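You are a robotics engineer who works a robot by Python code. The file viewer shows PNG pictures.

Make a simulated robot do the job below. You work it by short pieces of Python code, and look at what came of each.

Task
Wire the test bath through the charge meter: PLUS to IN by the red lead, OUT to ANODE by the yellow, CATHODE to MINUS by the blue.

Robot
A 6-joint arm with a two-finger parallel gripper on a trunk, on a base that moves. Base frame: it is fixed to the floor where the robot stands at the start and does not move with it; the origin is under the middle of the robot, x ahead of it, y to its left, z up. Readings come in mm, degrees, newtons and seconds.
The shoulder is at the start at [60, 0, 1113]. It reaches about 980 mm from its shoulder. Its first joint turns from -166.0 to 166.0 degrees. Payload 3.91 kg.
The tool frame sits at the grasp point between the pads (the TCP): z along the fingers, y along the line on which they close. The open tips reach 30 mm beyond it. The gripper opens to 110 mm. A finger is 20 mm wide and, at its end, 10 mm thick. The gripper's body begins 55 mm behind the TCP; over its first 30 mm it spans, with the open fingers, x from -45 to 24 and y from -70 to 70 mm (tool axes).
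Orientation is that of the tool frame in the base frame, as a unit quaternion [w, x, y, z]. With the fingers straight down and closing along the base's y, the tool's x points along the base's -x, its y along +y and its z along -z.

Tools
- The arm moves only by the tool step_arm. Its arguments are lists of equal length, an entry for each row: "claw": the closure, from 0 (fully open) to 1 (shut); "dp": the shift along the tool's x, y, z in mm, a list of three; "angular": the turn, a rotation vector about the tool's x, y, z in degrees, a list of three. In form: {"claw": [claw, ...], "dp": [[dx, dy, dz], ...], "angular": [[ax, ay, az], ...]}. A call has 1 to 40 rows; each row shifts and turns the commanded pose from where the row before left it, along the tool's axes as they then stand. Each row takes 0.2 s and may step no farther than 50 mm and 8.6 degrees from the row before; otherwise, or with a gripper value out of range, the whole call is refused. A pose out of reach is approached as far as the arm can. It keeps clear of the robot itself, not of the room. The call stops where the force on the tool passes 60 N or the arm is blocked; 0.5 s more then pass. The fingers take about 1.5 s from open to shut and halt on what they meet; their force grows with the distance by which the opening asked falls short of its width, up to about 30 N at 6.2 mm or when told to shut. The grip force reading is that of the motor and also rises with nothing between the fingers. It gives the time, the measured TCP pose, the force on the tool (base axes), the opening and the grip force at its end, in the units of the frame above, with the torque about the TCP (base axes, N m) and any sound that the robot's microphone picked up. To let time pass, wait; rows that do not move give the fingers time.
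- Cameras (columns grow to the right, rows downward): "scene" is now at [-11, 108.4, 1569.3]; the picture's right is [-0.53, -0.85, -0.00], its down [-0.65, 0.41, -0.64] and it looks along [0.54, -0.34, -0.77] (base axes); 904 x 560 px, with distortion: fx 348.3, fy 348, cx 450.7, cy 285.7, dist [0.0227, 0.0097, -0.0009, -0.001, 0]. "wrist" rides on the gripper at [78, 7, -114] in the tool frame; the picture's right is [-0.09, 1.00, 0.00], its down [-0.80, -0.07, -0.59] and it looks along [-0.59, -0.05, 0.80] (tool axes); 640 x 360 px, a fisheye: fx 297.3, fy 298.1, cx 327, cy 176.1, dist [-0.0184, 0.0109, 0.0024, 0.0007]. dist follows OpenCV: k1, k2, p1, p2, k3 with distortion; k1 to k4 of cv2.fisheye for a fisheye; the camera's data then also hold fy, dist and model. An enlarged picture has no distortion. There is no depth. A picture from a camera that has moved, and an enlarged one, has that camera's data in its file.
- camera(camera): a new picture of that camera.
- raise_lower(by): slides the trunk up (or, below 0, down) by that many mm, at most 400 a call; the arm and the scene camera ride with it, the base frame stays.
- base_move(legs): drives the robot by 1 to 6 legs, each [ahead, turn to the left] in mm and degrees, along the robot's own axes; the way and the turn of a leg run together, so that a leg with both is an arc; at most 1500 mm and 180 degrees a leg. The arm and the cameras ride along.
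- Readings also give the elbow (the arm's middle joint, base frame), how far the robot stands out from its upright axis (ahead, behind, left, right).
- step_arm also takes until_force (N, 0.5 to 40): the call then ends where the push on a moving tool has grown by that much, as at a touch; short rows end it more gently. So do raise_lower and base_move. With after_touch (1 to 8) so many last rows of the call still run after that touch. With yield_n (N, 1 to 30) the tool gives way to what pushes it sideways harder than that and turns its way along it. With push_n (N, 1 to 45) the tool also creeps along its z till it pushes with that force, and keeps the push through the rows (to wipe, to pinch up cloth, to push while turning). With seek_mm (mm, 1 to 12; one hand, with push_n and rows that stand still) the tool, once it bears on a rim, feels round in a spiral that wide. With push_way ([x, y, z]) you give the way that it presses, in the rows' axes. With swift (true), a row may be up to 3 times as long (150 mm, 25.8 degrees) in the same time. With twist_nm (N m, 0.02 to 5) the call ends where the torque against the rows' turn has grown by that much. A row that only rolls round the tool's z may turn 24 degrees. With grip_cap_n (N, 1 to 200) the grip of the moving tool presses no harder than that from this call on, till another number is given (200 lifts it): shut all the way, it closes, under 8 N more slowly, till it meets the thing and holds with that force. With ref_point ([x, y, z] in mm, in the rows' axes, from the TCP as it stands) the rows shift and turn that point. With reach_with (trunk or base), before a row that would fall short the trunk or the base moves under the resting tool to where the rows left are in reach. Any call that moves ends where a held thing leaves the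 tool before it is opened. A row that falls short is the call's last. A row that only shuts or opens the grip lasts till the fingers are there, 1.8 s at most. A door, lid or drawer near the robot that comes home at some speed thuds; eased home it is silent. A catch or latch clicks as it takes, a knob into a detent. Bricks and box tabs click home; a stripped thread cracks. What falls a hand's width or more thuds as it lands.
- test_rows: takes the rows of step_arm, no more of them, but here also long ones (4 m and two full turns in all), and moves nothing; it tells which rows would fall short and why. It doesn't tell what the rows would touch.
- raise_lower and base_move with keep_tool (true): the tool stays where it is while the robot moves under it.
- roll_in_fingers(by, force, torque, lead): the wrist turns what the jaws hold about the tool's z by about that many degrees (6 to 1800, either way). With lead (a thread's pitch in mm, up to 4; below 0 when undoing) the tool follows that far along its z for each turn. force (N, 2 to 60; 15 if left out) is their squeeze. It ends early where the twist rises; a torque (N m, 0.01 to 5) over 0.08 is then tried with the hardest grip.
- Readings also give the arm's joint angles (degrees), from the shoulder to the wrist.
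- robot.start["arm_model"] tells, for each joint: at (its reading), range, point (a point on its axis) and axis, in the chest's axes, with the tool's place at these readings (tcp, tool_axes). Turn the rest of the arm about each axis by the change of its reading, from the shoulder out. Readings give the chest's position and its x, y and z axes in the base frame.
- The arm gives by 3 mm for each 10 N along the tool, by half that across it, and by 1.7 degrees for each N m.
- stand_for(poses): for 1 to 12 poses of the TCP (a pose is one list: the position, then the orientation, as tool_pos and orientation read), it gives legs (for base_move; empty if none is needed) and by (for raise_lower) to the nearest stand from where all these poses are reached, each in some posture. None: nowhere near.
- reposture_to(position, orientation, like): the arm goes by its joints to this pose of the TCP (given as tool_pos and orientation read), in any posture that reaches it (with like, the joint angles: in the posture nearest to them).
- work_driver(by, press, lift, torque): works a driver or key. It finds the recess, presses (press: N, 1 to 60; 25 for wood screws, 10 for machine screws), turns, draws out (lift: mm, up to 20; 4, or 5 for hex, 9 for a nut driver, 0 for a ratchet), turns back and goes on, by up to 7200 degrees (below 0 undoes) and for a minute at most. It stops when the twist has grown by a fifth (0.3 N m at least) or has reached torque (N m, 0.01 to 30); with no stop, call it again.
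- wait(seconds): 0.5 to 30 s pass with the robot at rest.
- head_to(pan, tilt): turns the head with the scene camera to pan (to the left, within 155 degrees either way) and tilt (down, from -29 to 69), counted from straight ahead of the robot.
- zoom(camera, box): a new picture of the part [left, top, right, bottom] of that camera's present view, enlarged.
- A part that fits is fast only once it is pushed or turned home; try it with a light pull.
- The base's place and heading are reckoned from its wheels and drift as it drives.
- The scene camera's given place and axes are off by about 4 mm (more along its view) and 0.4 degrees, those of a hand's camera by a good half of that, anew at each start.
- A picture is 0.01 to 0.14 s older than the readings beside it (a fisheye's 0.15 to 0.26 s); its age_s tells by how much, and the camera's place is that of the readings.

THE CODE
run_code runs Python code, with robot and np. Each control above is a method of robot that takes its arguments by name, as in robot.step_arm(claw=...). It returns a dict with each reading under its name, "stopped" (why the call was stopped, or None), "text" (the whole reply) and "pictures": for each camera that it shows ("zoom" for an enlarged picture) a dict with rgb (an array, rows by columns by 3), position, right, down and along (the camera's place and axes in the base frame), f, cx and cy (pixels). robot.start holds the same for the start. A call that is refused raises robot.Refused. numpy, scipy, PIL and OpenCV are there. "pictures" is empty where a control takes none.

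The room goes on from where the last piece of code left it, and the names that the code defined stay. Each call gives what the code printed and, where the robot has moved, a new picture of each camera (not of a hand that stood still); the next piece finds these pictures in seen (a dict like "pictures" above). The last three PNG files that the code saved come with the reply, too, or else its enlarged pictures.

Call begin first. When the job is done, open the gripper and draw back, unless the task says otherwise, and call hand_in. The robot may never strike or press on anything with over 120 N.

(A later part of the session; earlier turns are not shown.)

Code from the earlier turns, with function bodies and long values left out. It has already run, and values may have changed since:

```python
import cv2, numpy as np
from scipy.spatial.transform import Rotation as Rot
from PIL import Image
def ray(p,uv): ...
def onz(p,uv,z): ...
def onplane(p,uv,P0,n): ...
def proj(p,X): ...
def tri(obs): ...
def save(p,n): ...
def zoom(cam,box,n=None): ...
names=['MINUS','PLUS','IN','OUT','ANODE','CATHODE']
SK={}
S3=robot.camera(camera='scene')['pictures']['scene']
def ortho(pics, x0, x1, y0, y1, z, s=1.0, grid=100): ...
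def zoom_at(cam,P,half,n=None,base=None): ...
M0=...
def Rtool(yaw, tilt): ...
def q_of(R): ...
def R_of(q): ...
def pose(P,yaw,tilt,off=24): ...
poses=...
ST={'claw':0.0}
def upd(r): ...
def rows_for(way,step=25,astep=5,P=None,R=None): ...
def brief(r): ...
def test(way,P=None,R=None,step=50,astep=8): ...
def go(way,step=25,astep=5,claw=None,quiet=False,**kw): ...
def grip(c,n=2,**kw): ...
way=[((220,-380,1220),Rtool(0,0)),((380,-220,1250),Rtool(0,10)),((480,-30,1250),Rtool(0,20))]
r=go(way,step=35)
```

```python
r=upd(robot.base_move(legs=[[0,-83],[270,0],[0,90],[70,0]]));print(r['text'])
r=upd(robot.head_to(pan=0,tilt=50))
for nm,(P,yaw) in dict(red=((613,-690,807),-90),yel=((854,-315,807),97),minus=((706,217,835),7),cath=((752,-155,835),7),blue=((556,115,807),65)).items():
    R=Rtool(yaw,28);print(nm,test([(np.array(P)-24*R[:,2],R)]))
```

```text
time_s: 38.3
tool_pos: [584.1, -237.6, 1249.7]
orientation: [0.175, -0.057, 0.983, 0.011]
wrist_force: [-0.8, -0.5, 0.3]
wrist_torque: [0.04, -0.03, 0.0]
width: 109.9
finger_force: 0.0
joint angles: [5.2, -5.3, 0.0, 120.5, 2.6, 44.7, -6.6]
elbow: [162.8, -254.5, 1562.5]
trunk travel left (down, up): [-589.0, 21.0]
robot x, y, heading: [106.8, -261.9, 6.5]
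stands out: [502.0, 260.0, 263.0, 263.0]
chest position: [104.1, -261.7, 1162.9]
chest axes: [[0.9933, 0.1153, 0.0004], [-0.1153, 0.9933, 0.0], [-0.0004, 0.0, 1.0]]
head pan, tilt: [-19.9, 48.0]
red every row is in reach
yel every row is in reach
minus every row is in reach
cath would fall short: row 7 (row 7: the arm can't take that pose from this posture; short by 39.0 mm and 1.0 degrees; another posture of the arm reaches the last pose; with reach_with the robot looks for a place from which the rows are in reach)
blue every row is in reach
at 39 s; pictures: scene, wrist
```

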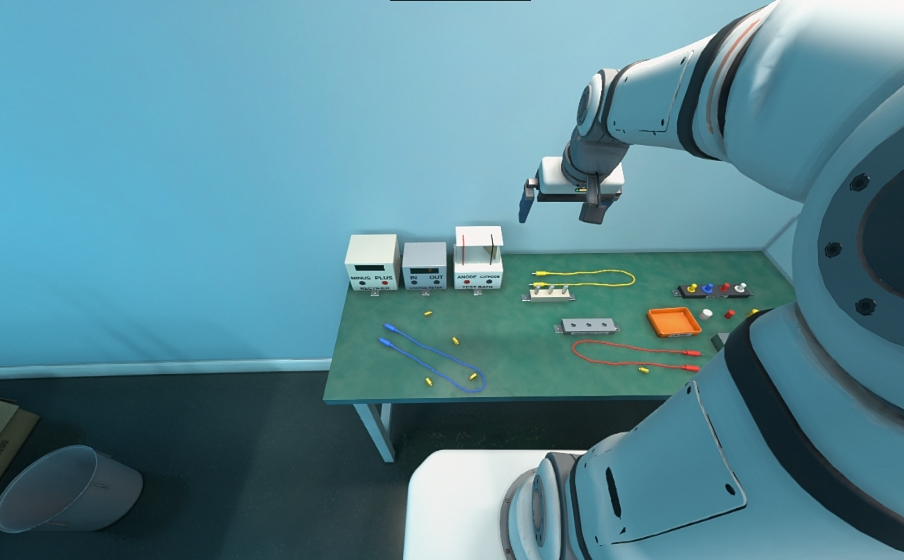

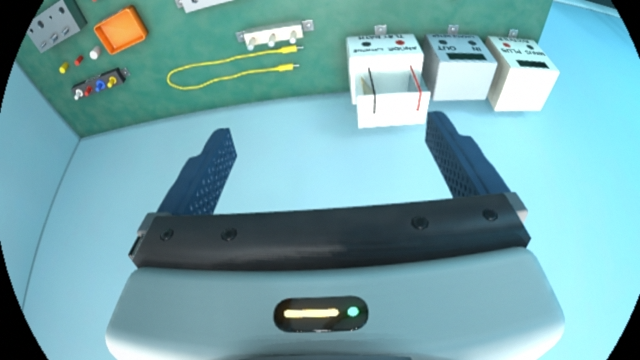

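```python
AM=robot.start['arm_model']
from scipy.optimize import least_squares
def fk(j,cp=None,ca=None):
    R=np.eye(3);t=np.zeros(3);pts=[]
    for i in range(7):
        a=np.array(AM['axis'][i],float);p=np.array(AM['point'][i],float)
        pts.append(R@p+t)
        if np.linalg.norm(a)<.5: continue
        Ri=Rot.from_rotvec(a/np.linalg.norm(a)*np.radians(j[i]-AM['at'][i])).as_matrix()
        t=R@(p-Ri@p)+t;R=R@Ri
    P=R@np.array(AM['tcp'])+t;Rt=R@np.array(AM['tool_axes']).T
    cp=np.array(ST['r']['chest position']) if cp is None else cp
    C=np.array(ST['r']['chest axes']).T
    return C@P+cp,C@Rt,[C@p+cp for p in pts]
def ik(P,R,j0,cz=None):
    cp=np.array(ST['r']['chest position'],float)
    if cz is not None: cp[2]=cz
    idx=[0,1,3,4,5,6]
    def f(x):
        j=np.zeros(7);j[idx]=x;p,r,_=fk(j,cp)
        return np.r_[p-P,Rot.from_matrix(r.T@R).as_rotvec()*200]
    s=least_squares(f,np.array(j0,float)[idx]);j=np.zeros(7);j[idx]=s.x
    return j,float(np.linalg.norm(s.fun))
print(fk(ST['r']['joint angles'])[:2],ST['P'],ST['R'])
for cz in (1160,1050,950,850):
    print(cz)
    for nm,(P,yaw,t) in dict(red=((613,-690,807),-90,22),yel=((854,-315,807),97,22),minus=((706,217,835),7,22),cath=((752,-155,835),7,22),cath2=((650,-165,835),7,22),blue=((556,115,807),65,22),near=((450,-100,1100),7,22),hi=((600,-300,1500),7,90),hi2=((600,-550,1500),-90,90),hi3=((850,-450,1500),97,90)).items():
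        R=Rtool(yaw,t);j,e=ik(np.array(P)-24*R[:,2],R,[0,20,0,90,0,50,-yaw],cz);print('  ',nm,j.round(0),round(e,1))
S4=robot.camera(camera='scene')['pictures']['scene']
zoom('scene',[490,110,690,240],'z1.png');
```

```text
(array([ 586.11, -236.97, 1249.09]), array([[-0.93, -0.12,  0.34],
       [-0.11,  0.99,  0.04],
       [-0.35,  0.  , -0.94]])) [ 584.6 -237.5 1249.4] [[-0.93 -0.12  0.34]
 [-0.11  0.99  0.04]
 [-0.34  0.   -0.94]]
1160
   red [  45.   60.    0.   93. -233.  -22.  281.] 0.0
   yel [  18.   77.    0.   50.   24.   62. -122.] 0.0
   minus [-39.  64.   0.  75. -31.  27.  64.] 0.0
   cath [ -3.  52.   0. 106.  79.  -1. -76.] 0.0
   cath2 [ -5.  47.   0. 125.   7. -14.  -3.] 0.0
   blue [-33.  53.   0. 114. -52. -12.  28.] 0.0
   near [-29. -10.   0. 147. -25.  25.  50.] 0.0
   hi [ 26. -27.   0. 128. -69. -28.  66.] 0.0
   hi2 [ 15.   5.   0.  99. -92.  82. 105.] 0.0
   hi3 [ 39.  63.   0.  11. 105. 110. -69.] 90.5
1050
   red [ 45.  47.   0.  97. -39.  28.  86.] 0.0
   yel [  18.   66.    0.   56.   23.   68. -119.] 0.0
   minus [-39.  53.   0.  77. -24.  34.  57.] 0.0
   cath [ -3.  39.   0. 109.  -6.  11.   9.] 0.0
   cath2 [ -5.  30.   0. 128. -89.   2.  92.] 0.0
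   blue [-33.  38.   0. 118.  68.  10. -91.] 0.0
   near [-29. -20.   0. 136. -15.  46.  37.] 0.0
   hi [  26.  -26.    0.  111. -101.  -27.  103.] 0.0
   hi2 [ 15.   5.   0.  82. -90.  81.  87.] 0.0
   hi3 [ 39.  57.   0.  11. 110. 101. -61.] 123.2
950
   red [ 45.  37.   0.  96. -30.  37.  75.] 0.0
   yel [  18.   58.    0.   55.   22.   75. -116.] 0.0
   minus [-39.  45.   0.  75. -20.  43.  51.] 0.0
   cath [ -3.  28.   0. 107.  -3.  23.   6.] 0.0
   cath2 [ -5.  17.   0. 126.  -6.  15.  10.] 0.0
   blue [-33.  26.   0. 117.  30.  19. -52.] 0.0
   near [-29. -23.   0. 122. -12.  62.  33.] 0.0
   hi [  26.  -22.    0.   91.  235.  -33. -230.] 0.0
   hi2 [ 15.  10.   0.  60. -87.  82.  70.] 0.0
   hi3 [ 39.  52.   0.  11. 114.  92. -55.] 158.5
850
   red [ 45.  30.   0.  91. -24.  47.  66.] 0.0
   yel [  18.   54.    0.   48.   21.   86. -112.] 0.0
   minus [-39.  40.   0.  69. -17.  55.  46.] 0.0
   cath [ -3.  21.   0. 101.  -2.  36.   4.] 0.0
   cath2 [ -5.   8.   0. 120.  -3.  31.   7.] 0.0
   blue [-33.  16.   0. 113.  18.  32. -39.] 0.0
   near [-29. -22.   0. 106. -11.  77.  29.] 0.0
   hi [ 26. -13.   0.  66.  40.  44. -31.] 0.0
   hi2 [ 15.  29.   0.  11. -83.  83.  40.] 8.0
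   hi3 [ 39.  47.   0.  11. 117.  82. -51.] 198.8
at 39 s; pictures: z1.png
```

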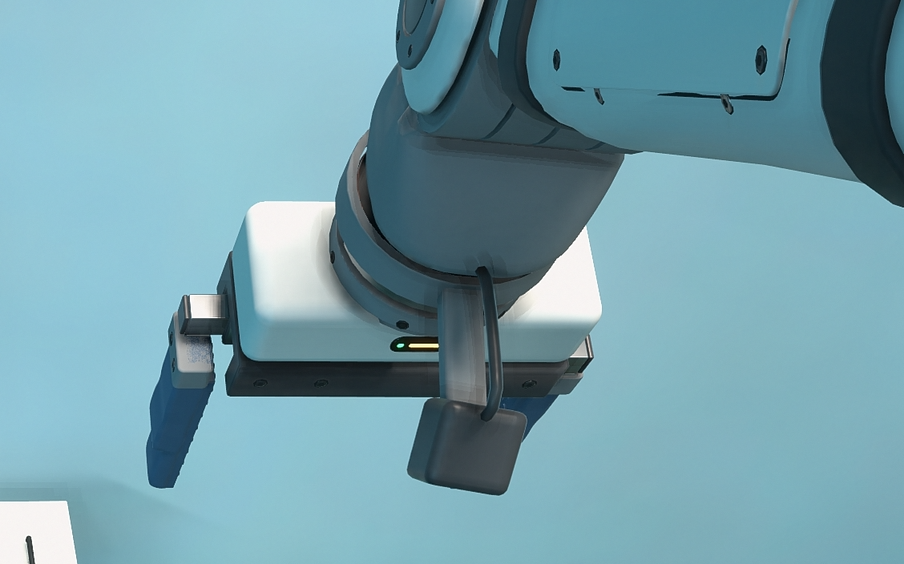

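```python
Z4a=zoom('scene',[335,215,515,327],'z1.png')
M1=[S4]+[zoom_at('scene',P,100,base=S4) for P in [(800,-800,800),(600,-600,800),(820,-450,800),(700,-300,800),(750,50,800),(520,-100,800),(520,100,800)]]
r=upd(robot.raise_lower(by=-250,keep_tool=True));print(r['text'])
r=upd(robot.head_to(pan=5,tilt=42))
S5=robot.camera(camera='scene')['pictures']['scene']
Z5a=zoom_at('scene',(750,30,850),115,'z2.png',base=S5)
Image.fromarray(ortho(M1,350,1000,-800,320,803,1.2)).save('m1.png')
```

```text
time_s: 43.7
tool_pos: [585.5, -238.0, 1250.7]
orientation: [0.174, -0.057, 0.983, 0.011]
wrist_force: [0.2, 0.6, 0.0]
wrist_torque: [-0.01, 0.01, -0.02]
width: 109.9
finger_force: 0.0
joint angles: [5.1, -5.1, 0.0, 81.1, 1.8, 84.0, -4.9]
elbow: [164.0, -253.2, 1317.4]
trunk travel left (down, up): [-339.0, 271.0]
robot x, y, heading: [106.8, -261.9, 6.5]
stands out: [503.0, 260.0, 263.0, 263.0]
chest position: [104.5, -261.8, 915.3]
chest axes: [[0.9933, 0.1152, -0.0001], [-0.1152, 0.9933, 0.0], [0.0, 0.0, 1.0]]
head pan, tilt: [0.0, 50.0]
at 45 s; pictures: scene, wrist, z1.png, z2.png, m1.png
```

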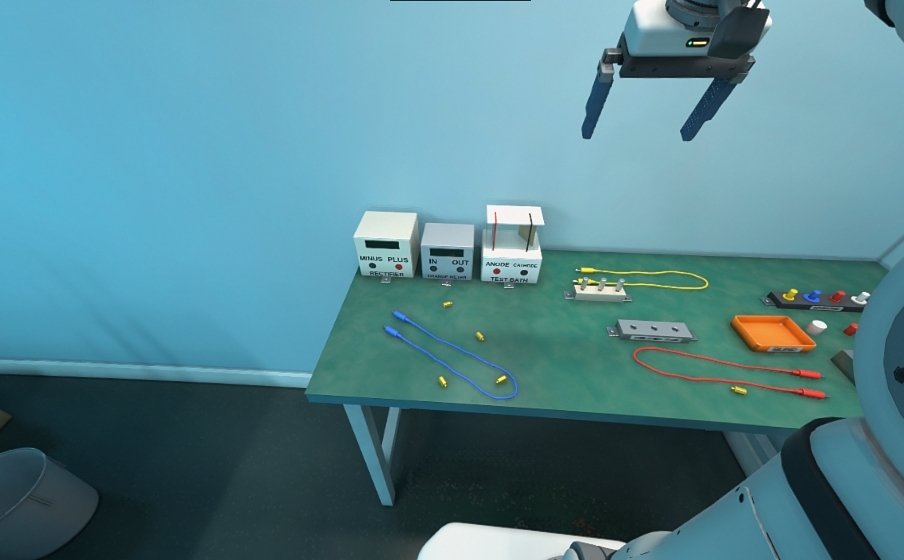

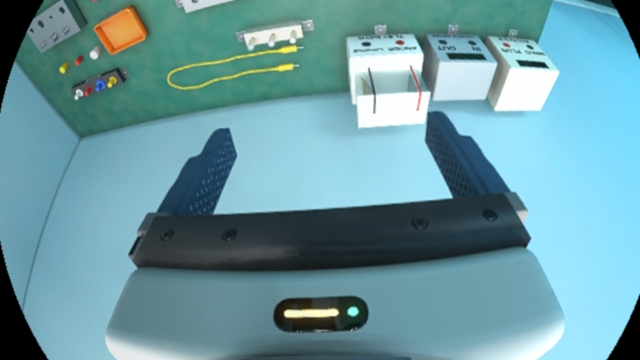

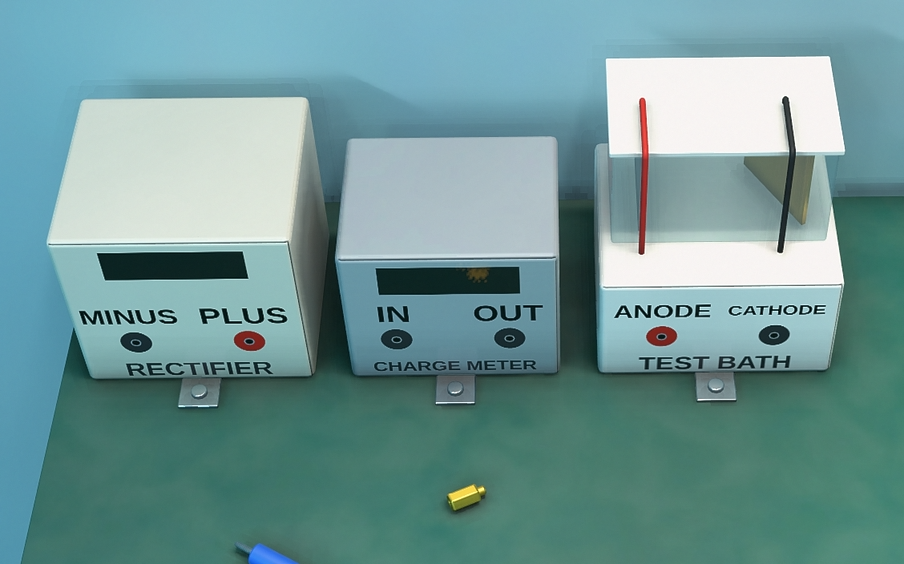

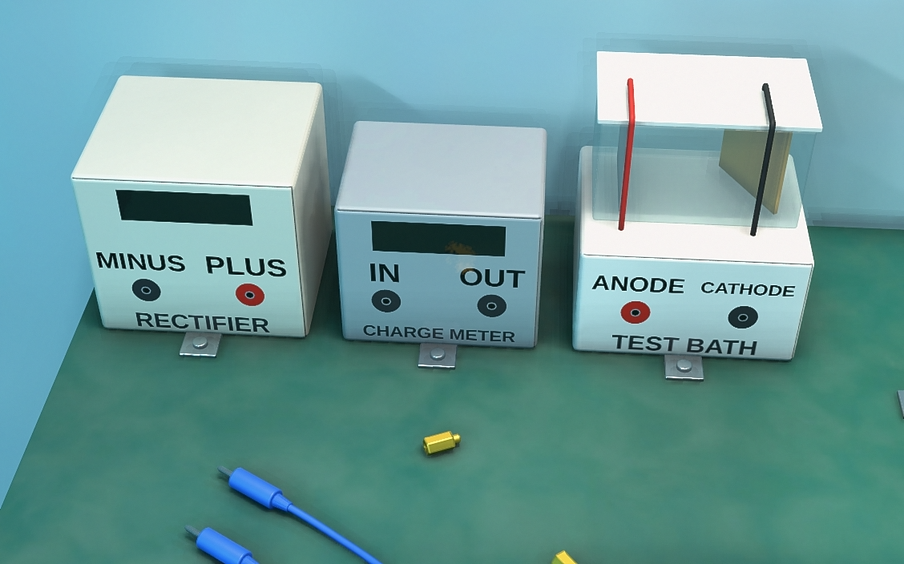

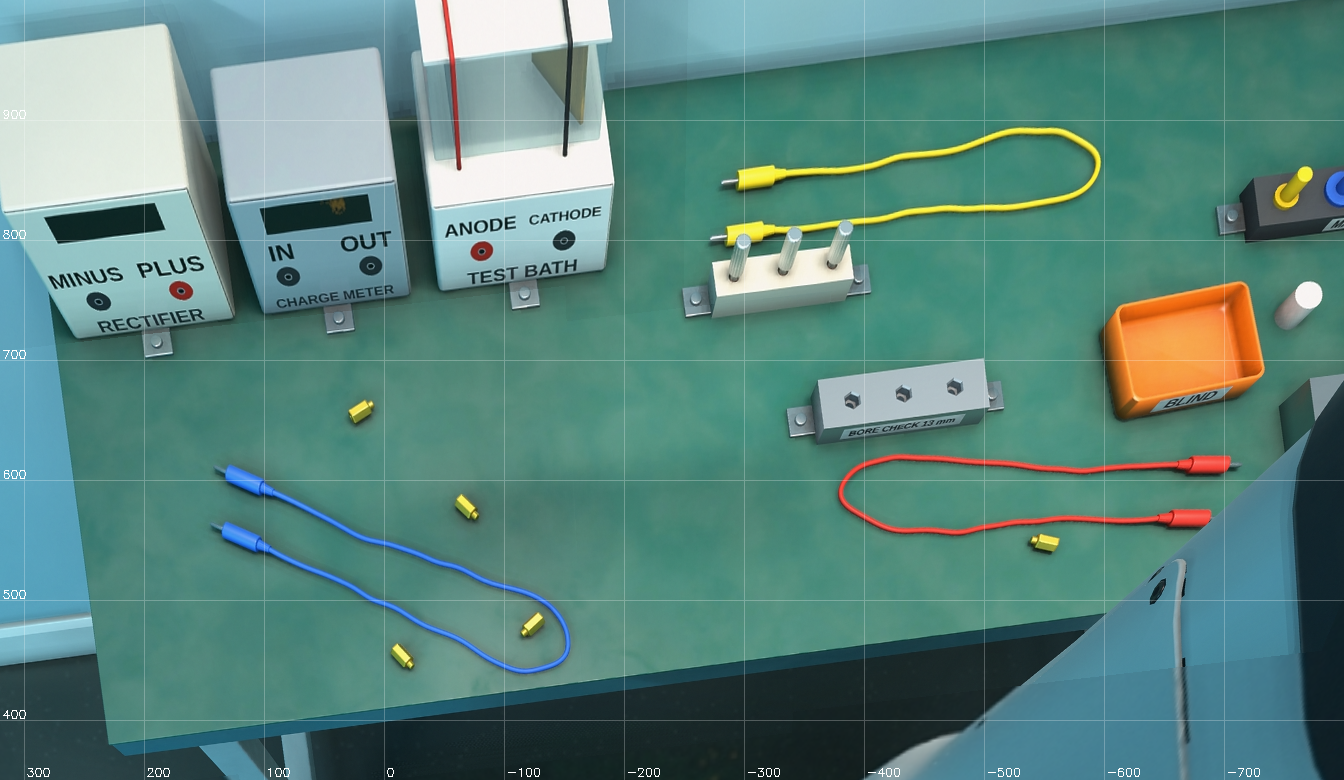

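```python
a4=[(136,342),(250,341),(396.5,339.5),(510,338),(661.5,336),(774,335)]
a5=[(146,290),(250,294.5),(386,301),(491.5,306),(635.5,312.5),(743.5,317.5)]
for n,u0,u1 in zip(names,a4,a5):
    X,e=tri([(Z4a,u0),(Z5a,u1)]);print(n,X,e,X-SK[n])
TILT=22;OFF=24
YAW=7.0
nv=np.array([np.cos(np.radians(YAW)),np.sin(np.radians(YAW)),0]);uvv=np.array([nv[1],-nv[0],0]);ez=np.array([0,0,1.])
def G(P,yaw=None,tilt=None):
    R=Rtool(YAW if yaw is None else yaw,TILT if tilt is None else tilt);return (np.array(P,float)-OFF*R[:,2],R)
def T(u,v,z):
    p=SK['MINUS']+u*uvv-v*nv;p[2]=z;return p
way=[G(T(342,130,1000)),G(T(342,70,880))]
print(test(way));go(way,step=30)
robot.wait(seconds=0.5)
W=[]
p=robot.camera(camera='wrist')['pictures']['wrist']
z=zoom('wrist',[170,20,470,190],'z1.png');W.append((p,z))
```

```text
MINUS [722.11 223.5  835.7 ] [0.01, 0.01] [-3.72  3.37  0.16]
PLUS [729.51 156.7  836.98] [0.02, 0.02] [-4.17  2.65  0.91]
IN [741.13  71.42 836.32] [0.18, 0.18] [-4.    3.14  0.8 ]
OUT [750.72   5.57 835.37] [0.03, 0.03] [-2.04  3.32 -0.85]
ANODE [762.68 -83.27 835.17] [0.33, 0.33] [-1.9   3.69 -0.43]
CATHODE [ 770.35 -149.29  835.95] [0.51, 0.51] [-1.82  3.2  -0.2 ]
every row is in reach
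t 48.0 P [691.3, -129.3, 901.8] F [-0.3, 0.8, -0.3] T [0.01, -0.04, -0.02] w 109.9 g 0.2 j [-7.9, 16.4, 0.0, 111.2, -5.5, 30.8, 11.7] stop None ["joints allow a turn about the tool's z of: [160.0, -180.0]"]
at 49 s; pictures: scene, wrist, z1.png
```

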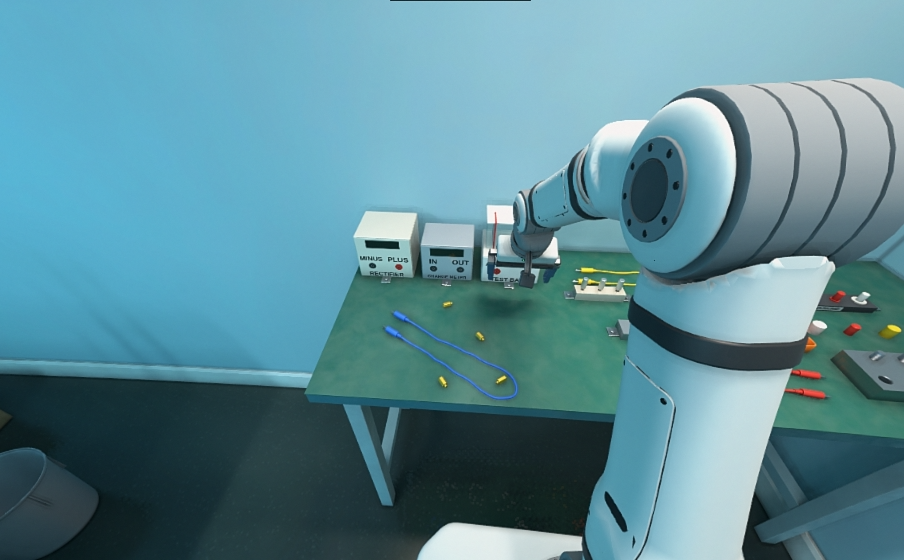

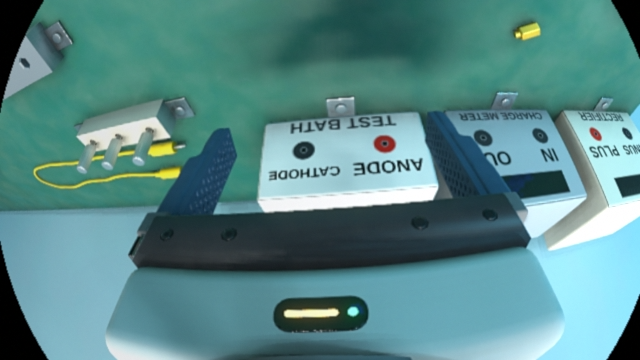

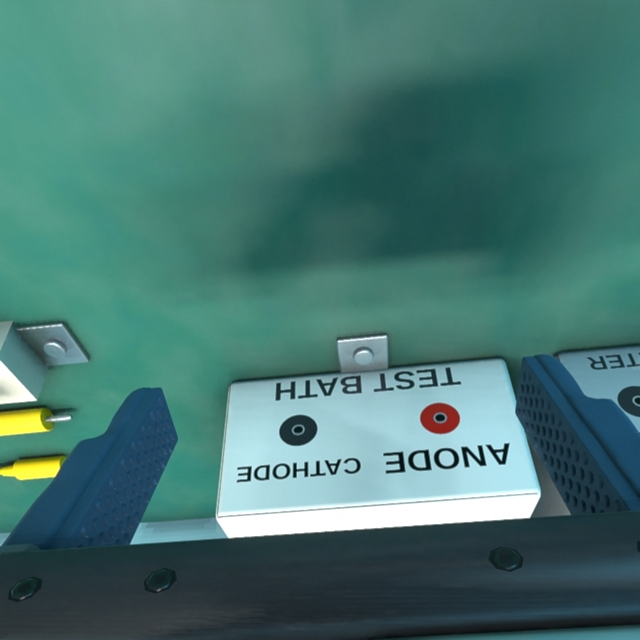

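```python
for n in names: SK[n]=SK[n]+np.array([-2.9,3.2,0])
def wz(P,half=54,base=None,n=None):
    b=base or robot.camera(camera='wrist')['pictures']['wrist']
    c=proj(b,[P])[0]
    l=min(max(c[0]-half,0),640-2*half);t=min(max(c[1]-half,0),360-2*half)
    return zoom('wrist',[l,t,l+2*half,t+2*half],n)
def rect_face(p,C,half=20,s=8):
    g=(np.arange(2*half*s)+.5)/s-half
    U,V=np.meshgrid(g,-g);P=C+U[...,None]*uvv+V[...,None]*ez
    uv=proj(p,P.reshape(-1,3)).reshape(len(g),len(g),2).astype(np.float32)
    return cv2.remap(p['rgb'],uv[...,0],uv[...,1],cv2.INTER_CUBIC),g
def find_sock(p,C):
    im,g=rect_face(p,C);gr=im[...,1].astype(np.float32)
    s=8;k=(np.arange(-12*s,12*s+1))/s;rr=np.hypot(*np.meshgrid(k,k))
    t=np.where(rr<9.3,0.,1.).astype(np.float32);t[(rr>2.1)&(rr<3.1)]=0.6
    m=(rr<11.5).astype(np.float32);t=(t-(t*m).sum()/m.sum())*m;t=cv2.GaussianBlur(t,(0,0),2)
    res=cv2.matchTemplate(gr,t,cv2.TM_CCORR);iy,ix=np.unravel_index(res.argmax(),res.shape)
    ix+=12*s;iy+=12*s
    X=C+g[ix]*uvv-g[iy]*ez
    im=im.copy();cv2.drawMarker(im,(int(ix),int(iy)),(0,255,0),cv2.MARKER_CROSS,14,1)
    return proj(p,[X])[0],im
OBS={n:[] for n in names};THUMB=[]
def look_socks():
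    upd(robot.wait(seconds=0.5));b=robot.camera(camera='wrist')['pictures']['wrist']
    for n in names:
        c=proj(b,[SK[n]])[0]
        if 245<c[0]<412 and 30<c[1]<190 or (120<c[0]<540 and 20<c[1]<100):
            z=wz(SK[n],base=b);uv,im=find_sock(z,SK[n]);OBS[n].append((z,uv,ST['P'].copy(),ST['R'].copy()));THUMB.append(cv2.resize(im,(160,160),interpolation=cv2.INTER_AREA))
look_socks()
for u,v,z,yaw,tl in [(375,45,850,7,22),(309,45,850,7,22),(265,80,930,7,30),(219,45,850,7,22),(186,70,880,7,22),(153,45,850,7,22),(110,80,930,7,30),(66,45,850,7,22),(33,70,880,7,22),(0,45,850,7,22),(0,80,930,7,30)]:
    go([G(T(u,v,z),yaw,tl)],step=25,quiet=True);look_socks()
for n in names:
    print(n,len(OBS[n]),tri([(o[0],o[1]) for o in OBS[n]]))
while len(THUMB)%7: THUMB.append(np.zeros((160,160,3),np.uint8))
Image.fromarray(np.vstack([np.hstack(THUMB[i:i+7]) for i in range(0,len(THUMB),7)])).save('t.png')
```

```text
MINUS 4 (array([720.03, 227.44, 833.1 ]), [0.24, 0.83, 0.45, 0.78])
PLUS 5 (array([729.72, 161.78, 832.53]), [0.46, 0.35, 0.62, 1.0, 0.9])
IN 4 (array([741.43,  76.56, 832.79]), [0.75, 0.97, 0.87, 0.55])
OUT 3 (array([752.5 ,  11.22, 831.69]), [1.04, 0.98, 0.19])
ANODE 3 (array([758.99, -78.17, 835.11]), [0.2, 0.34, 0.14])
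CATHODE 2 (array([ 765.9 , -143.15,  836.45]), [0.19, 0.19])
at 68 s; pictures: scene, wrist, t.png
```

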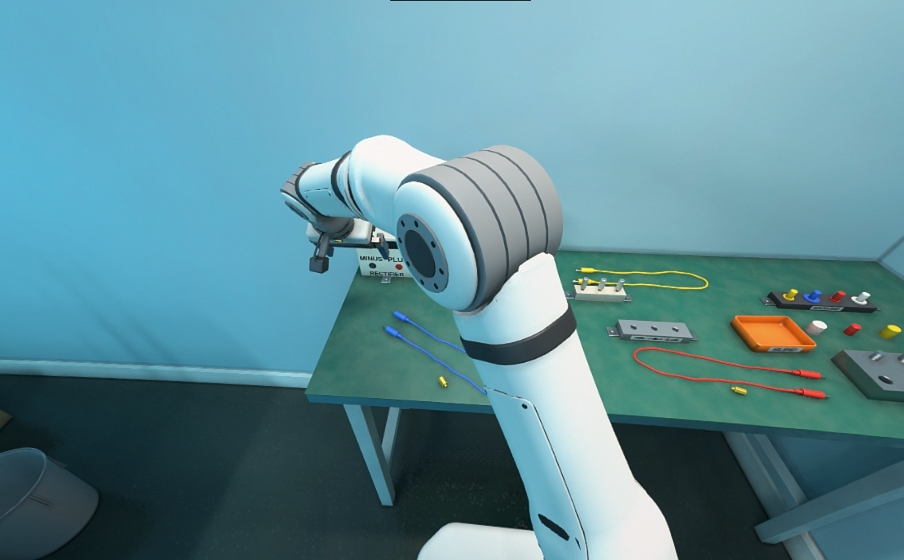

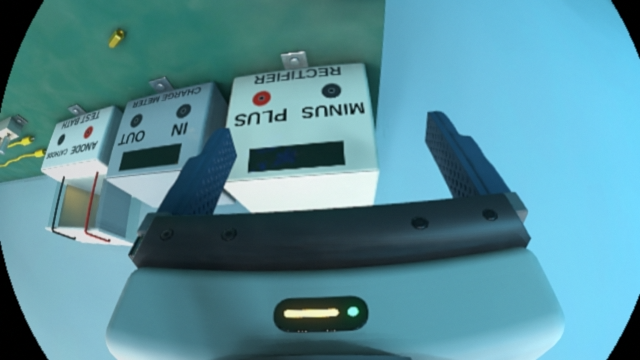

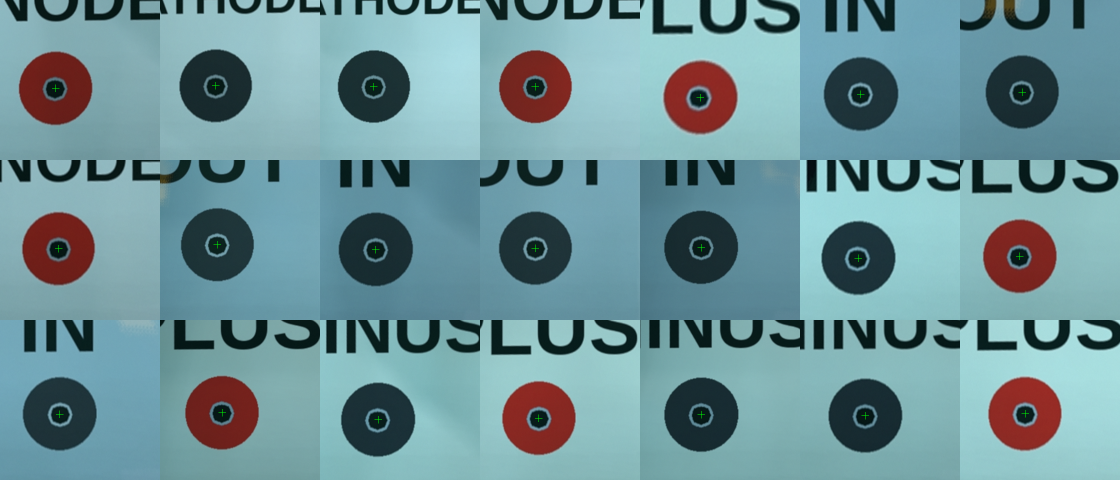

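```python
def fit_socks(prior=True):
    def model(x):
        P0=x[:3];a=np.radians(x[3]);u=np.array([np.sin(a),-np.cos(a),0]);us=np.r_[0,x[4:9]]
        return {n:P0+u*us[i] for i,n in enumerate(names)}
    def f(x):
        S=model(x);out=[]
        for n in names:
            for z,uv,P,R in OBS[n]:
                o,d=ray(z,uv);o=o+R@x[9:12];d=R@Rot.from_rotvec(np.radians(x[12:15])).as_matrix()@R.T@d
                v=S[n]-o;out+=list((v-d*(v@d))/0.5)
        return np.r_[out,x[9:12]/2.0,x[12:15]/0.25]
    s=least_squares(f,np.r_[720,227,833,7,66,153,219,309,375,np.zeros(6)])
    print(s.x,np.sqrt(np.mean(s.fun**2))*.5);return model(s.x)
SKW=fit_socks();print(SKW)
go([G(T(60,140,960),7,22)],quiet=True)
def tool_cam(p):
    q=dict(p);R=ST['R'];q['position']=R.T@(p['position']-ST['P'])
    for k in ('right','down','along'): q[k]=R.T@p[k]
    return q
FT=[]
for c,nm in ((0.55,'f1.png'),(0.87,'f2.png')):
    grip(c);upd(robot.wait(seconds=0.5))
    z=zoom('wrist',[240,60,420,240]);q=tool_cam(z);w=ST['r']['width'];FT.append((q,w))
    im=z['rgb'].copy()
    for sy in (-1,1):
        for X in [(10,sy*w/2,30),(-10,sy*w/2,30),(10,sy*(w/2+10),30),(10,sy*w/2,0),(-10,sy*w/2,0)]:
            u=proj(q,[X])[0];cv2.drawMarker(im,(int(round(u[0])),int(round(u[1]))),(255,0,0),cv2.MARKER_CROSS,9,1)
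    Image.fromarray(im).resize((1100,1100),Image.BICUBIC).save(nm)
print(q['position'],q['right'],q['down'],q['along'],q['f'],q['cx'],q['cy'])
```

```text
[721.08 228.66 834.31   7.75  66.32 152.44 218.68 308.23 374.05  -0.38
   0.02  -0.15  -0.28  -0.25   0.05] 0.35671726761792616
{'MINUS': array([721.08, 228.66, 834.31]), 'PLUS': array([730.02, 162.95, 834.31]), 'IN': array([741.63,  77.61, 834.31]), 'OUT': array([750.56,  11.98, 834.31]), 'ANODE': array([762.63, -76.76, 834.31]), 'CATHODE': array([ 771.51, -141.98,  834.31])}
t 70.4 P [583.5, 143.9, 981.2] F [0.2, 0.6, -0.4] T [0.01, -0.02, -0.03] w 49.2 g 0.2 j [-42.1, 18.9, 0.0, 93.9, -18.5, 52.3, 51.4] stop None ['mean force: [0.1, -0.17, -0.02]', "joints allow a turn about the tool's z of: [120.0, -220.0]"]
t 72.1 P [582.5, 145.1, 980.2] F [0.4, 0.0, 0.2] T [0.0, 0.02, -0.01] w 14.0 g 0.0 j [-42.1, 19.0, 0.0, 93.9, -18.5, 52.3, 51.4] stop None ['mean force: [-0.09, -0.03, 0.05]', "joints allow a turn about the tool's z of: [120.0, -220.0]"]
[  77.67    7.06 -114.79] [-0.09  1.   -0.  ] [-0.8  -0.07 -0.6 ] [-0.59 -0.05  0.8 ] 965.9 308.4 417.4
at 73 s; pictures: scene, wrist, f1.png, f2.png
```

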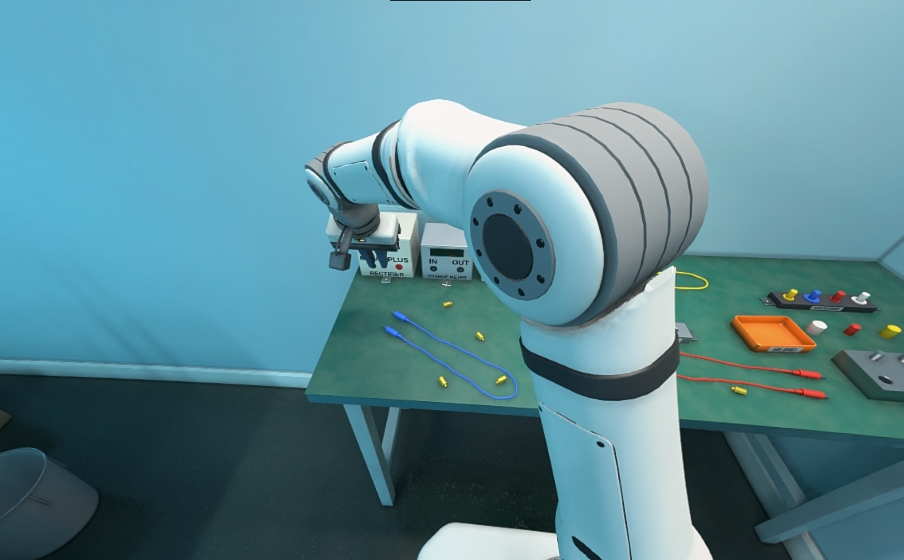

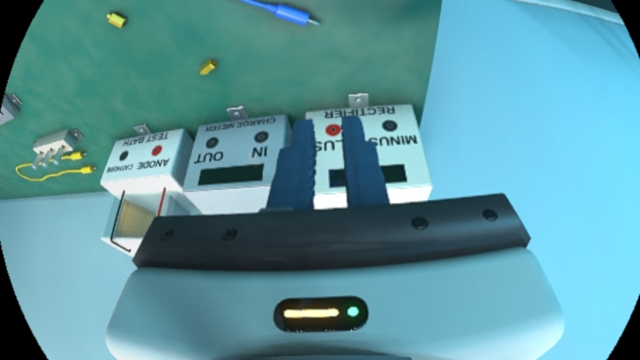

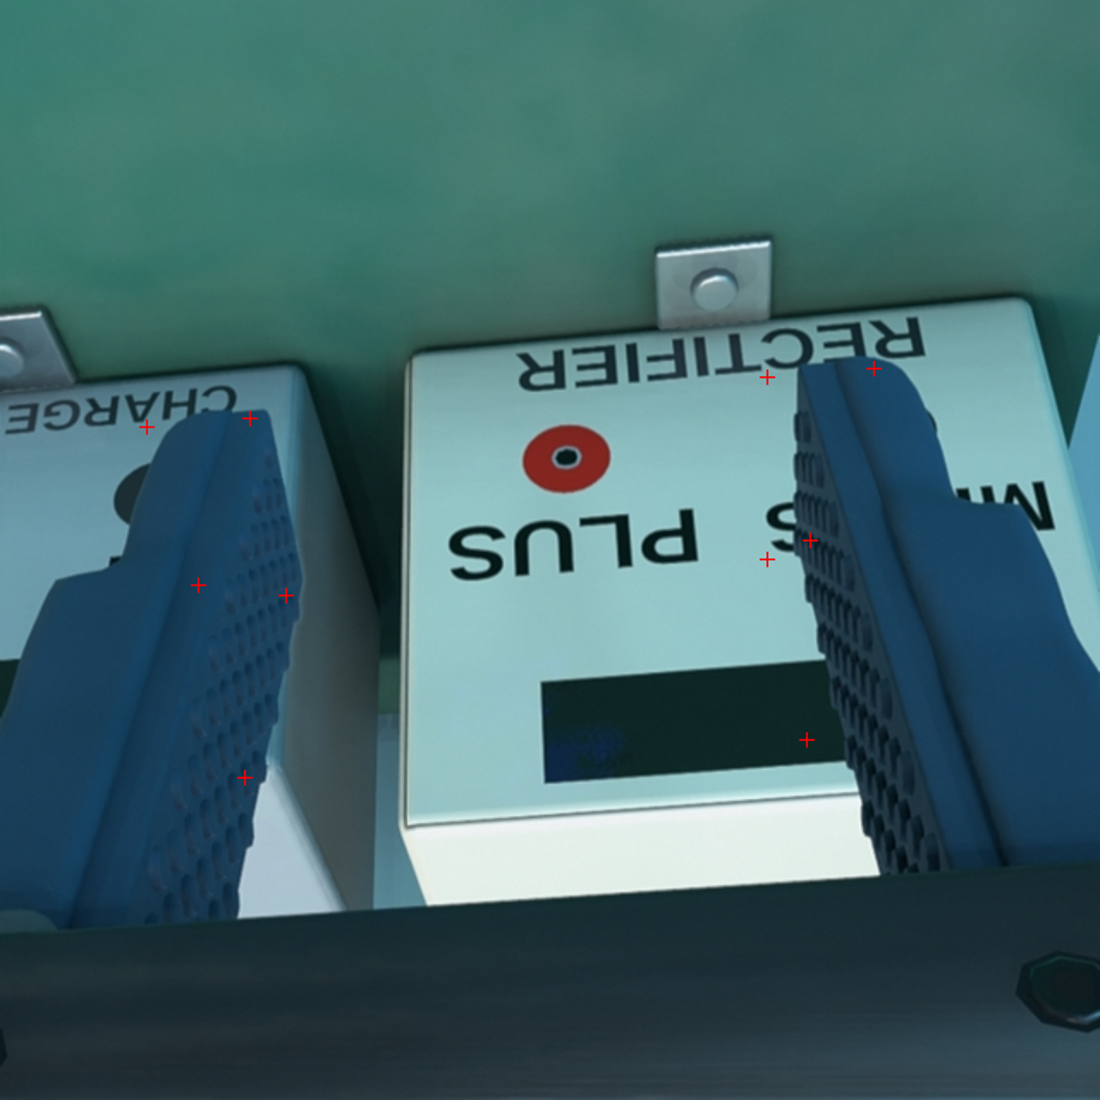

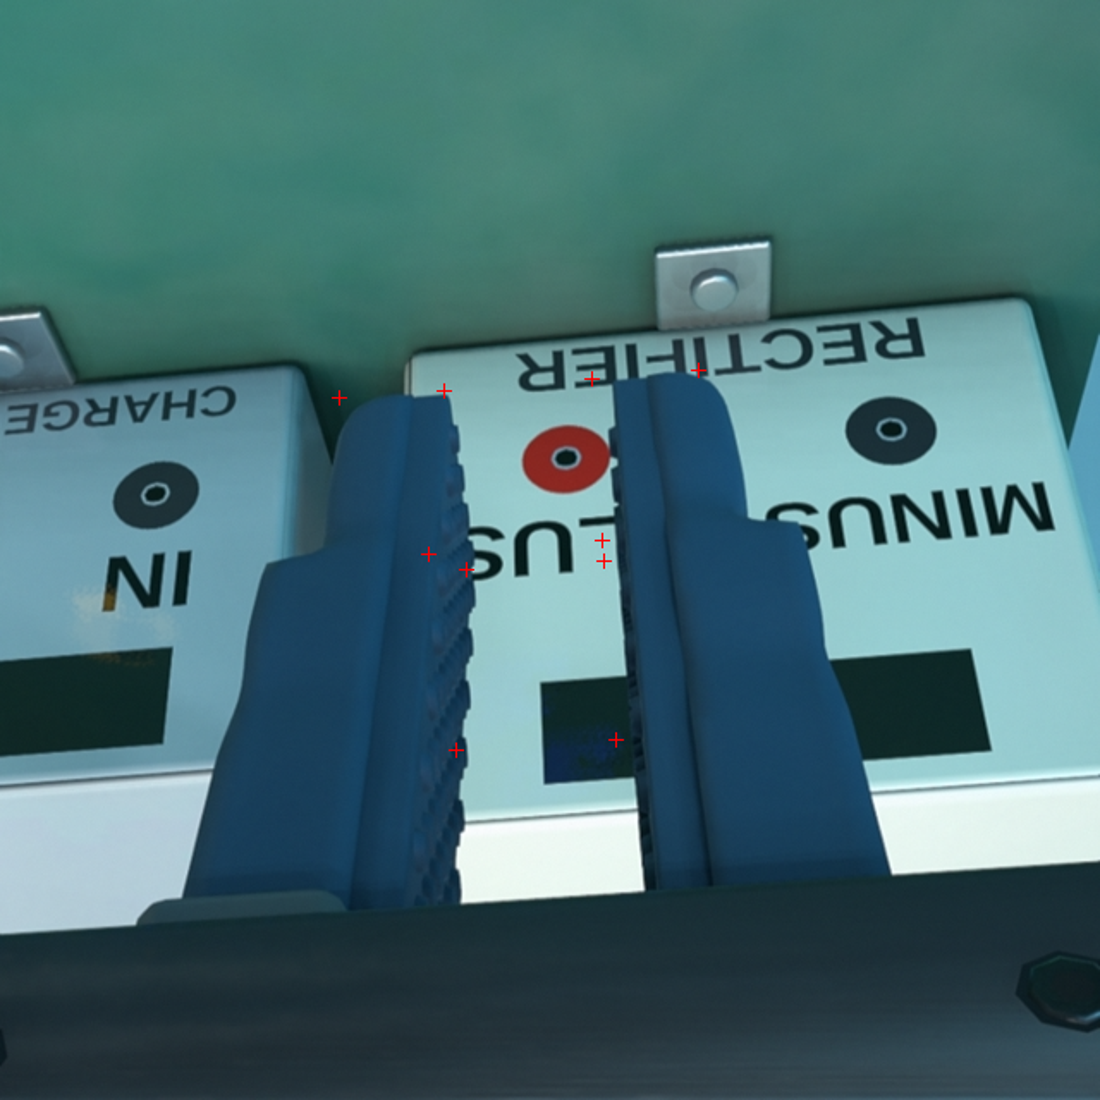

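```python
pos=[];rs=[]
for n in names:
    for z,uv,P,R in OBS[n]:
        pos.append(R.T@(z['position']-P));rs.append(R.T@np.stack([z['right'],z['down'],z['along']],1))
pos=np.array(pos);print(pos.mean(0),pos.std(0))
Rm=Rot.from_matrix(np.array(rs)).mean();print(np.degrees((Rm.inv()*Rot.from_matrix(np.array(rs))).as_rotvec()).std(0))
CP0=pos.mean(0);CR0=Rm.as_matrix()
qn=dict(FT[1][0]);qn.update(position=CP0,right=CR0[:,0],down=CR0[:,1],along=CR0[:,2])
k=640/1100
print('pred',proj(qn,[(10,0,30)])/k, 'act',(533,388))
fuv=(np.array([533,388.])+.5)*k-.5
def fit2():
    def model(x):
        P0=x[:3];a=np.radians(x[3]);u=np.array([np.sin(a),-np.cos(a),0]);us=np.r_[0,x[4:9]]
        return {n:P0+u*us[i] for i,n in enumerate(names)}
    def f(x):
        S=model(x);out=[];dR=Rot.from_rotvec(np.radians(x[12:15])).as_matrix()
        for n in names:
            for z,uv,P,R in OBS[n]:
                o,d=ray(z,uv);o=o+R@x[9:12];d=R@dR@R.T@d
                v=S[n]-o;out+=list((v-d*(v@d))/0.5)
        o,d=ray(qn,fuv);o=o+x[9:12];d=dR@d;v=np.array([10,0,30])-o;e=v-d*(v@d)
        out+=[e[1]/0.15,e[0]/1.0,e[2]/1.0]
        return np.r_[out,x[9:12]/2.0,x[12:15]/0.25]
    s=least_squares(f,np.r_[720,227,833,7,66,153,219,309,375,np.zeros(6)])
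    print(s.x,np.sqrt(np.mean(s.fun**2))*.5);return model(s.x),s.x
SKW,xx=fit2();print(SKW)
CDT=xx[9:12];CDR=Rot.from_rotvec(np.radians(xx[12:15])).as_matrix()
def fix(p):
    # corrected hand camera
    q=dict(p);A=np.stack([p['right'],p['down'],p['along']],1);R=A@CR0.T
    q['position']=p['position']+R@CDT;B=R@CDR@CR0
    q['right'],q['down'],q['along']=B[:,0],B[:,1],B[:,2];return q
def wzf(P,half=54,n=None):
    return fix(wz(P,half,n=n))
SK=SKW;YAW=7.5
nv=np.array([np.cos(np.radians(YAW)),np.sin(np.radians(YAW)),0]);uvv=np.array([nv[1],-nv[0],0])
way=[G((598,122,900),65)]
print(test(way));go(way,claw=0.69)
upd(robot.wait(seconds=0.5));za=wzf((590,122,806),80)
go([G((610,150,860),65)]);upd(robot.wait(seconds=0.5));zb=wzf((590,122,806),80)
Image.fromarray(np.hstack([ortho([z],530,640,60,170,806,5,20) for z in (za,zb)])).save('o.png')
```

```text
[  78.56    7.44 -113.75] [0.8  0.7  0.91]
[0.05 0.12 0.06]
pred [[516.32 399.25]] act (533, 388)
[721.35 226.35 834.21   7.75  66.33 152.44 218.68 308.23 374.05  -0.27
  -2.17  -0.12  -0.26  -0.25   0.07] 0.35541559674348183
{'MINUS': array([721.35, 226.35, 834.21]), 'PLUS': array([730.29, 160.63, 834.21]), 'IN': array([741.89,  75.3 , 834.21]), 'OUT': array([750.82,   9.67, 834.21]), 'ANODE': array([762.89, -79.07, 834.21]), 'CATHODE': array([ 771.76, -144.28,  834.21])}
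every row is in reach
t 75.4 P [591.6, 115.7, 924.8] F [-0.2, 0.0, 0.6] T [-0.01, -0.01, -0.01] w 34.3 g 0.0 j [-30.2, 18.8, 0.0, 103.8, 17.2, 38.8, -40.4] stop None ["joints allow a turn about the tool's z of: [210.0, -130.0]"]
t 77.0 P [607.9, 139.8, 882.0] F [-0.8, -0.7, 0.3] T [-0.01, 0.01, 0.0] w 34.3 g 0.0 j [-31.7, 25.3, 0.0, 101.0, 16.8, 35.1, -38.9] stop None ["joints allow a turn about the tool's z of: [210.0, -130.0]"]
at 78 s; pictures: scene, wrist, o.png
```

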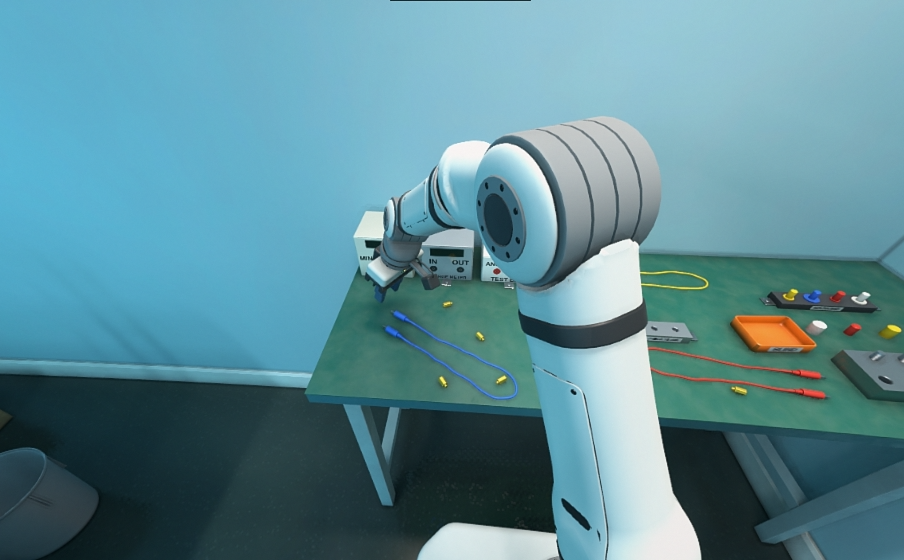

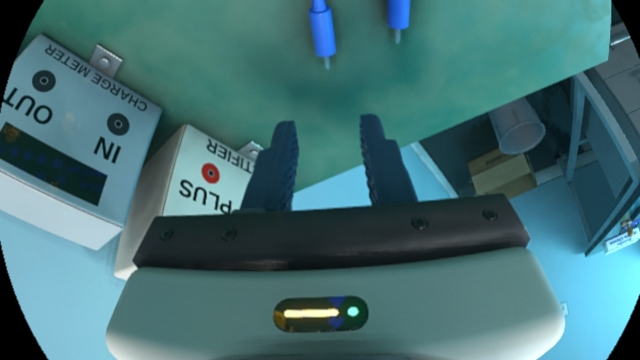

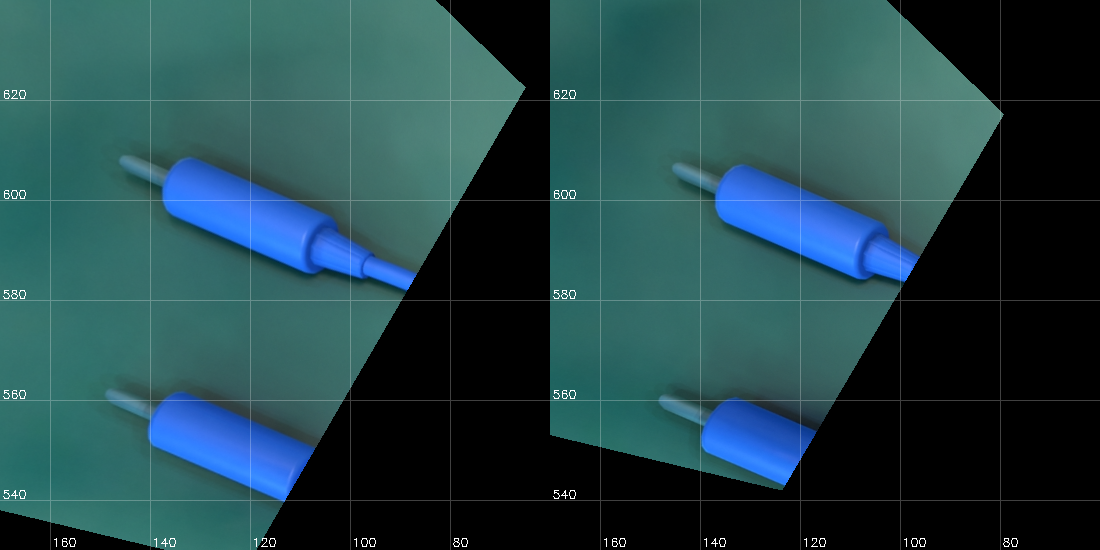

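```python
def upd(r,pred=None):
    ST['r']=r;P=np.array(r['tool_pos'],float);R=R_of(r['orientation'])
    if pred is not None and np.linalg.norm(P-pred[0])<4 and np.degrees(Rot.from_matrix(R.T@pred[1]).magnitude())<1.5:
        P=0.5*P+0.5*pred[0];R=R@Rot.from_rotvec(0.5*Rot.from_matrix(R.T@pred[1]).as_rotvec()).as_matrix()
    ST['P']=P;ST['R']=R;return r
def go(way,step=25,astep=5,claw=None,quiet=False,**kw):
    if claw is not None: ST['claw']=claw
    dp,an=rows_for(way,step,astep)
    for i in range(0,len(dp),40):
        r=robot.step_arm(claw=[ST['claw']]*len(dp[i:i+40]),dp=dp[i:i+40],angular=an[i:i+40],**kw)
        if r['stopped']: break
    upd(r,None if r['stopped'] else (np.array(way[-1][0],float),way[-1][1]))
    if not quiet or r['stopped']: brief(r)
    return r
def grip(c,n=2,**kw):
    ST['claw']=c
    r=upd(robot.step_arm(claw=[c]*n,dp=[[0,0,0]]*n,angular=[[0,0,0]]*n,**kw),(ST['P'],ST['R']));brief(r);return r
def rest(s=0.5): return upd(robot.wait(seconds=s),(ST['P'],ST['R']))
def rel(d,step=10,**kw): return go([(ST['P']+np.array(d,float),ST['R'])],step=step,**kw)
OFF=28.4
def hd(yaw): return np.array([np.cos(np.radians(yaw)),np.sin(np.radians(yaw)),0])
def Gnow(): return ST['P']+OFF*ST['R'][:,2]
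tip=np.array([607.3,145.7,806]);yaw=66.3
g=tip-hd(yaw)*28.0
go([G(g+[0,0,30],yaw),G(g+[0,0,8],yaw)],step=12);rest()
z=wzf(g,70,'z1.png')
r=rel([0,0,-14],step=1.5,until_force=3)
print(Gnow(), 'lowest corner',ST['P']+30*ST['R'][:,2]+10*ST['R'][:,0])
r=rest();brief(r)
```

```text
t 79.3 P [592.6, 109.9, 839.5] F [-0.4, 0.0, -0.7] T [-0.01, 0.02, 0.05] w 34.3 g 0.0 j [-29.9, 24.9, 0.0, 109.4, 22.8, 28.1, -48.0] stop None ["joints allow a turn about the tool's z of: [220.0, -120.0]"]
t 81.9 P [592.6, 110.0, 831.5] F [-0.3, -0.1, 0.6] T [0.03, 0.0, 0.01] w 34.3 g 0.4 j [-30.0, 25.7, 0.0, 109.7, 23.6, 27.1, -48.7] stop stopped in row 8: the force on the tool changed by as much as was asked; the commanded pose now lies on the row's line, as far along as the tool got ["joints allow a turn about the tool's z of: [220.0, -120.0]", "stopped in row 8: the force on the tool changed by as much as was asked; the commanded pose now lies on the row's line, as far along as the tool got"]
[597.01 119.71 805.18] lowest corner [593.48 111.79 799.94]
t 82.4 P [592.6, 110.0, 831.5] F [-0.1, 0.4, 0.3] T [0.0, 0.02, 0.0] w 34.3 g 0.8 j [-30.1, 25.7, 0.0, 109.7, 23.6, 27.1, -48.7] stop None ['mean force: [-0.44, 0.03, 0.9]']
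at 82 s; pictures: scene, wrist, z1.png
```

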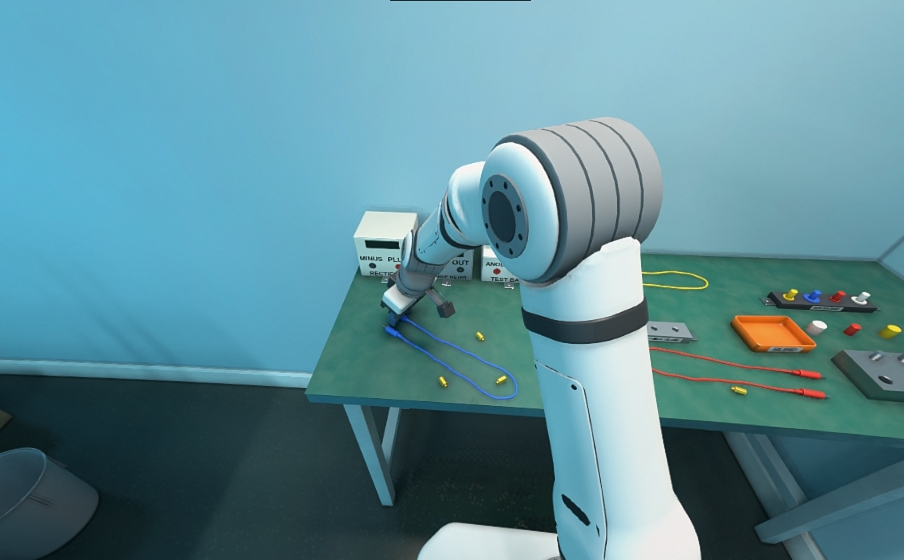

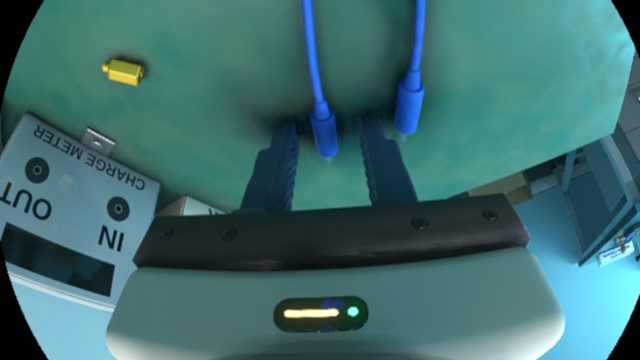

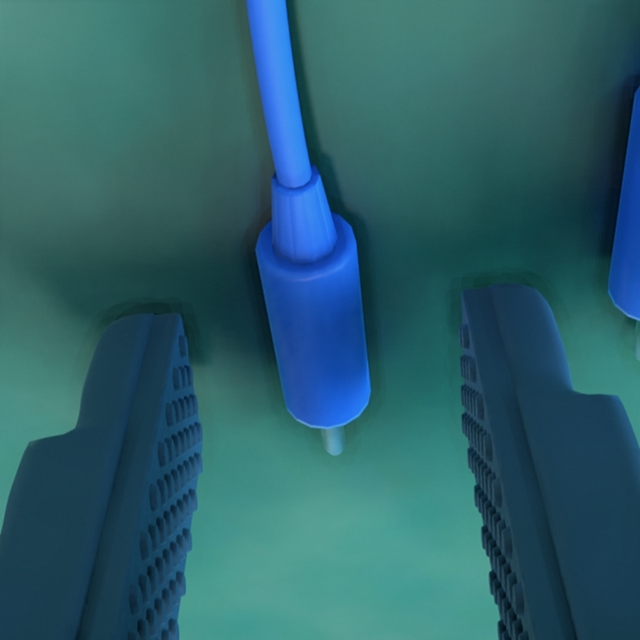

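```python
rel([0,0,1.0],quiet=True)
grip(1.0,n=1);rest()
z=wzf(Gnow(),50,'z1.png')
g=Gnow()
go([G(g+[0,0,20]-hd(66)*2,66),G(g+[0,0,70]-hd(66)*25,66)],step=8);rest()
z=wzf(Gnow(),50,'z2.png')
zoom_at('scene',(540,0,830),120,'z3.png');
```

```text
t 83.8 P [591.1, 110.7, 832.0] F [0.5, 0.0, 0.7] T [0.01, 0.0, 0.0] w 10.9 g 30.3 j [-30.1, 25.7, 0.0, 109.6, 23.5, 27.2, -48.6] stop None ['mean force: [-0.1, 0.12, 0.37]', "joints allow a turn about the tool's z of: [220.0, -120.0]"]
t 87.0 P [581.1, 88.4, 904.5] F [0.8, -0.6, 0.5] T [0.05, 0.0, -0.03] w 10.9 g 30.0 j [-28.6, 17.1, 0.0, 109.8, 19.1, 35.4, -44.6] stop None ["joints allow a turn about the tool's z of: [210.0, -120.0]"]
at 88 s; pictures: scene, wrist, z1.png, z2.png, z3.png
```

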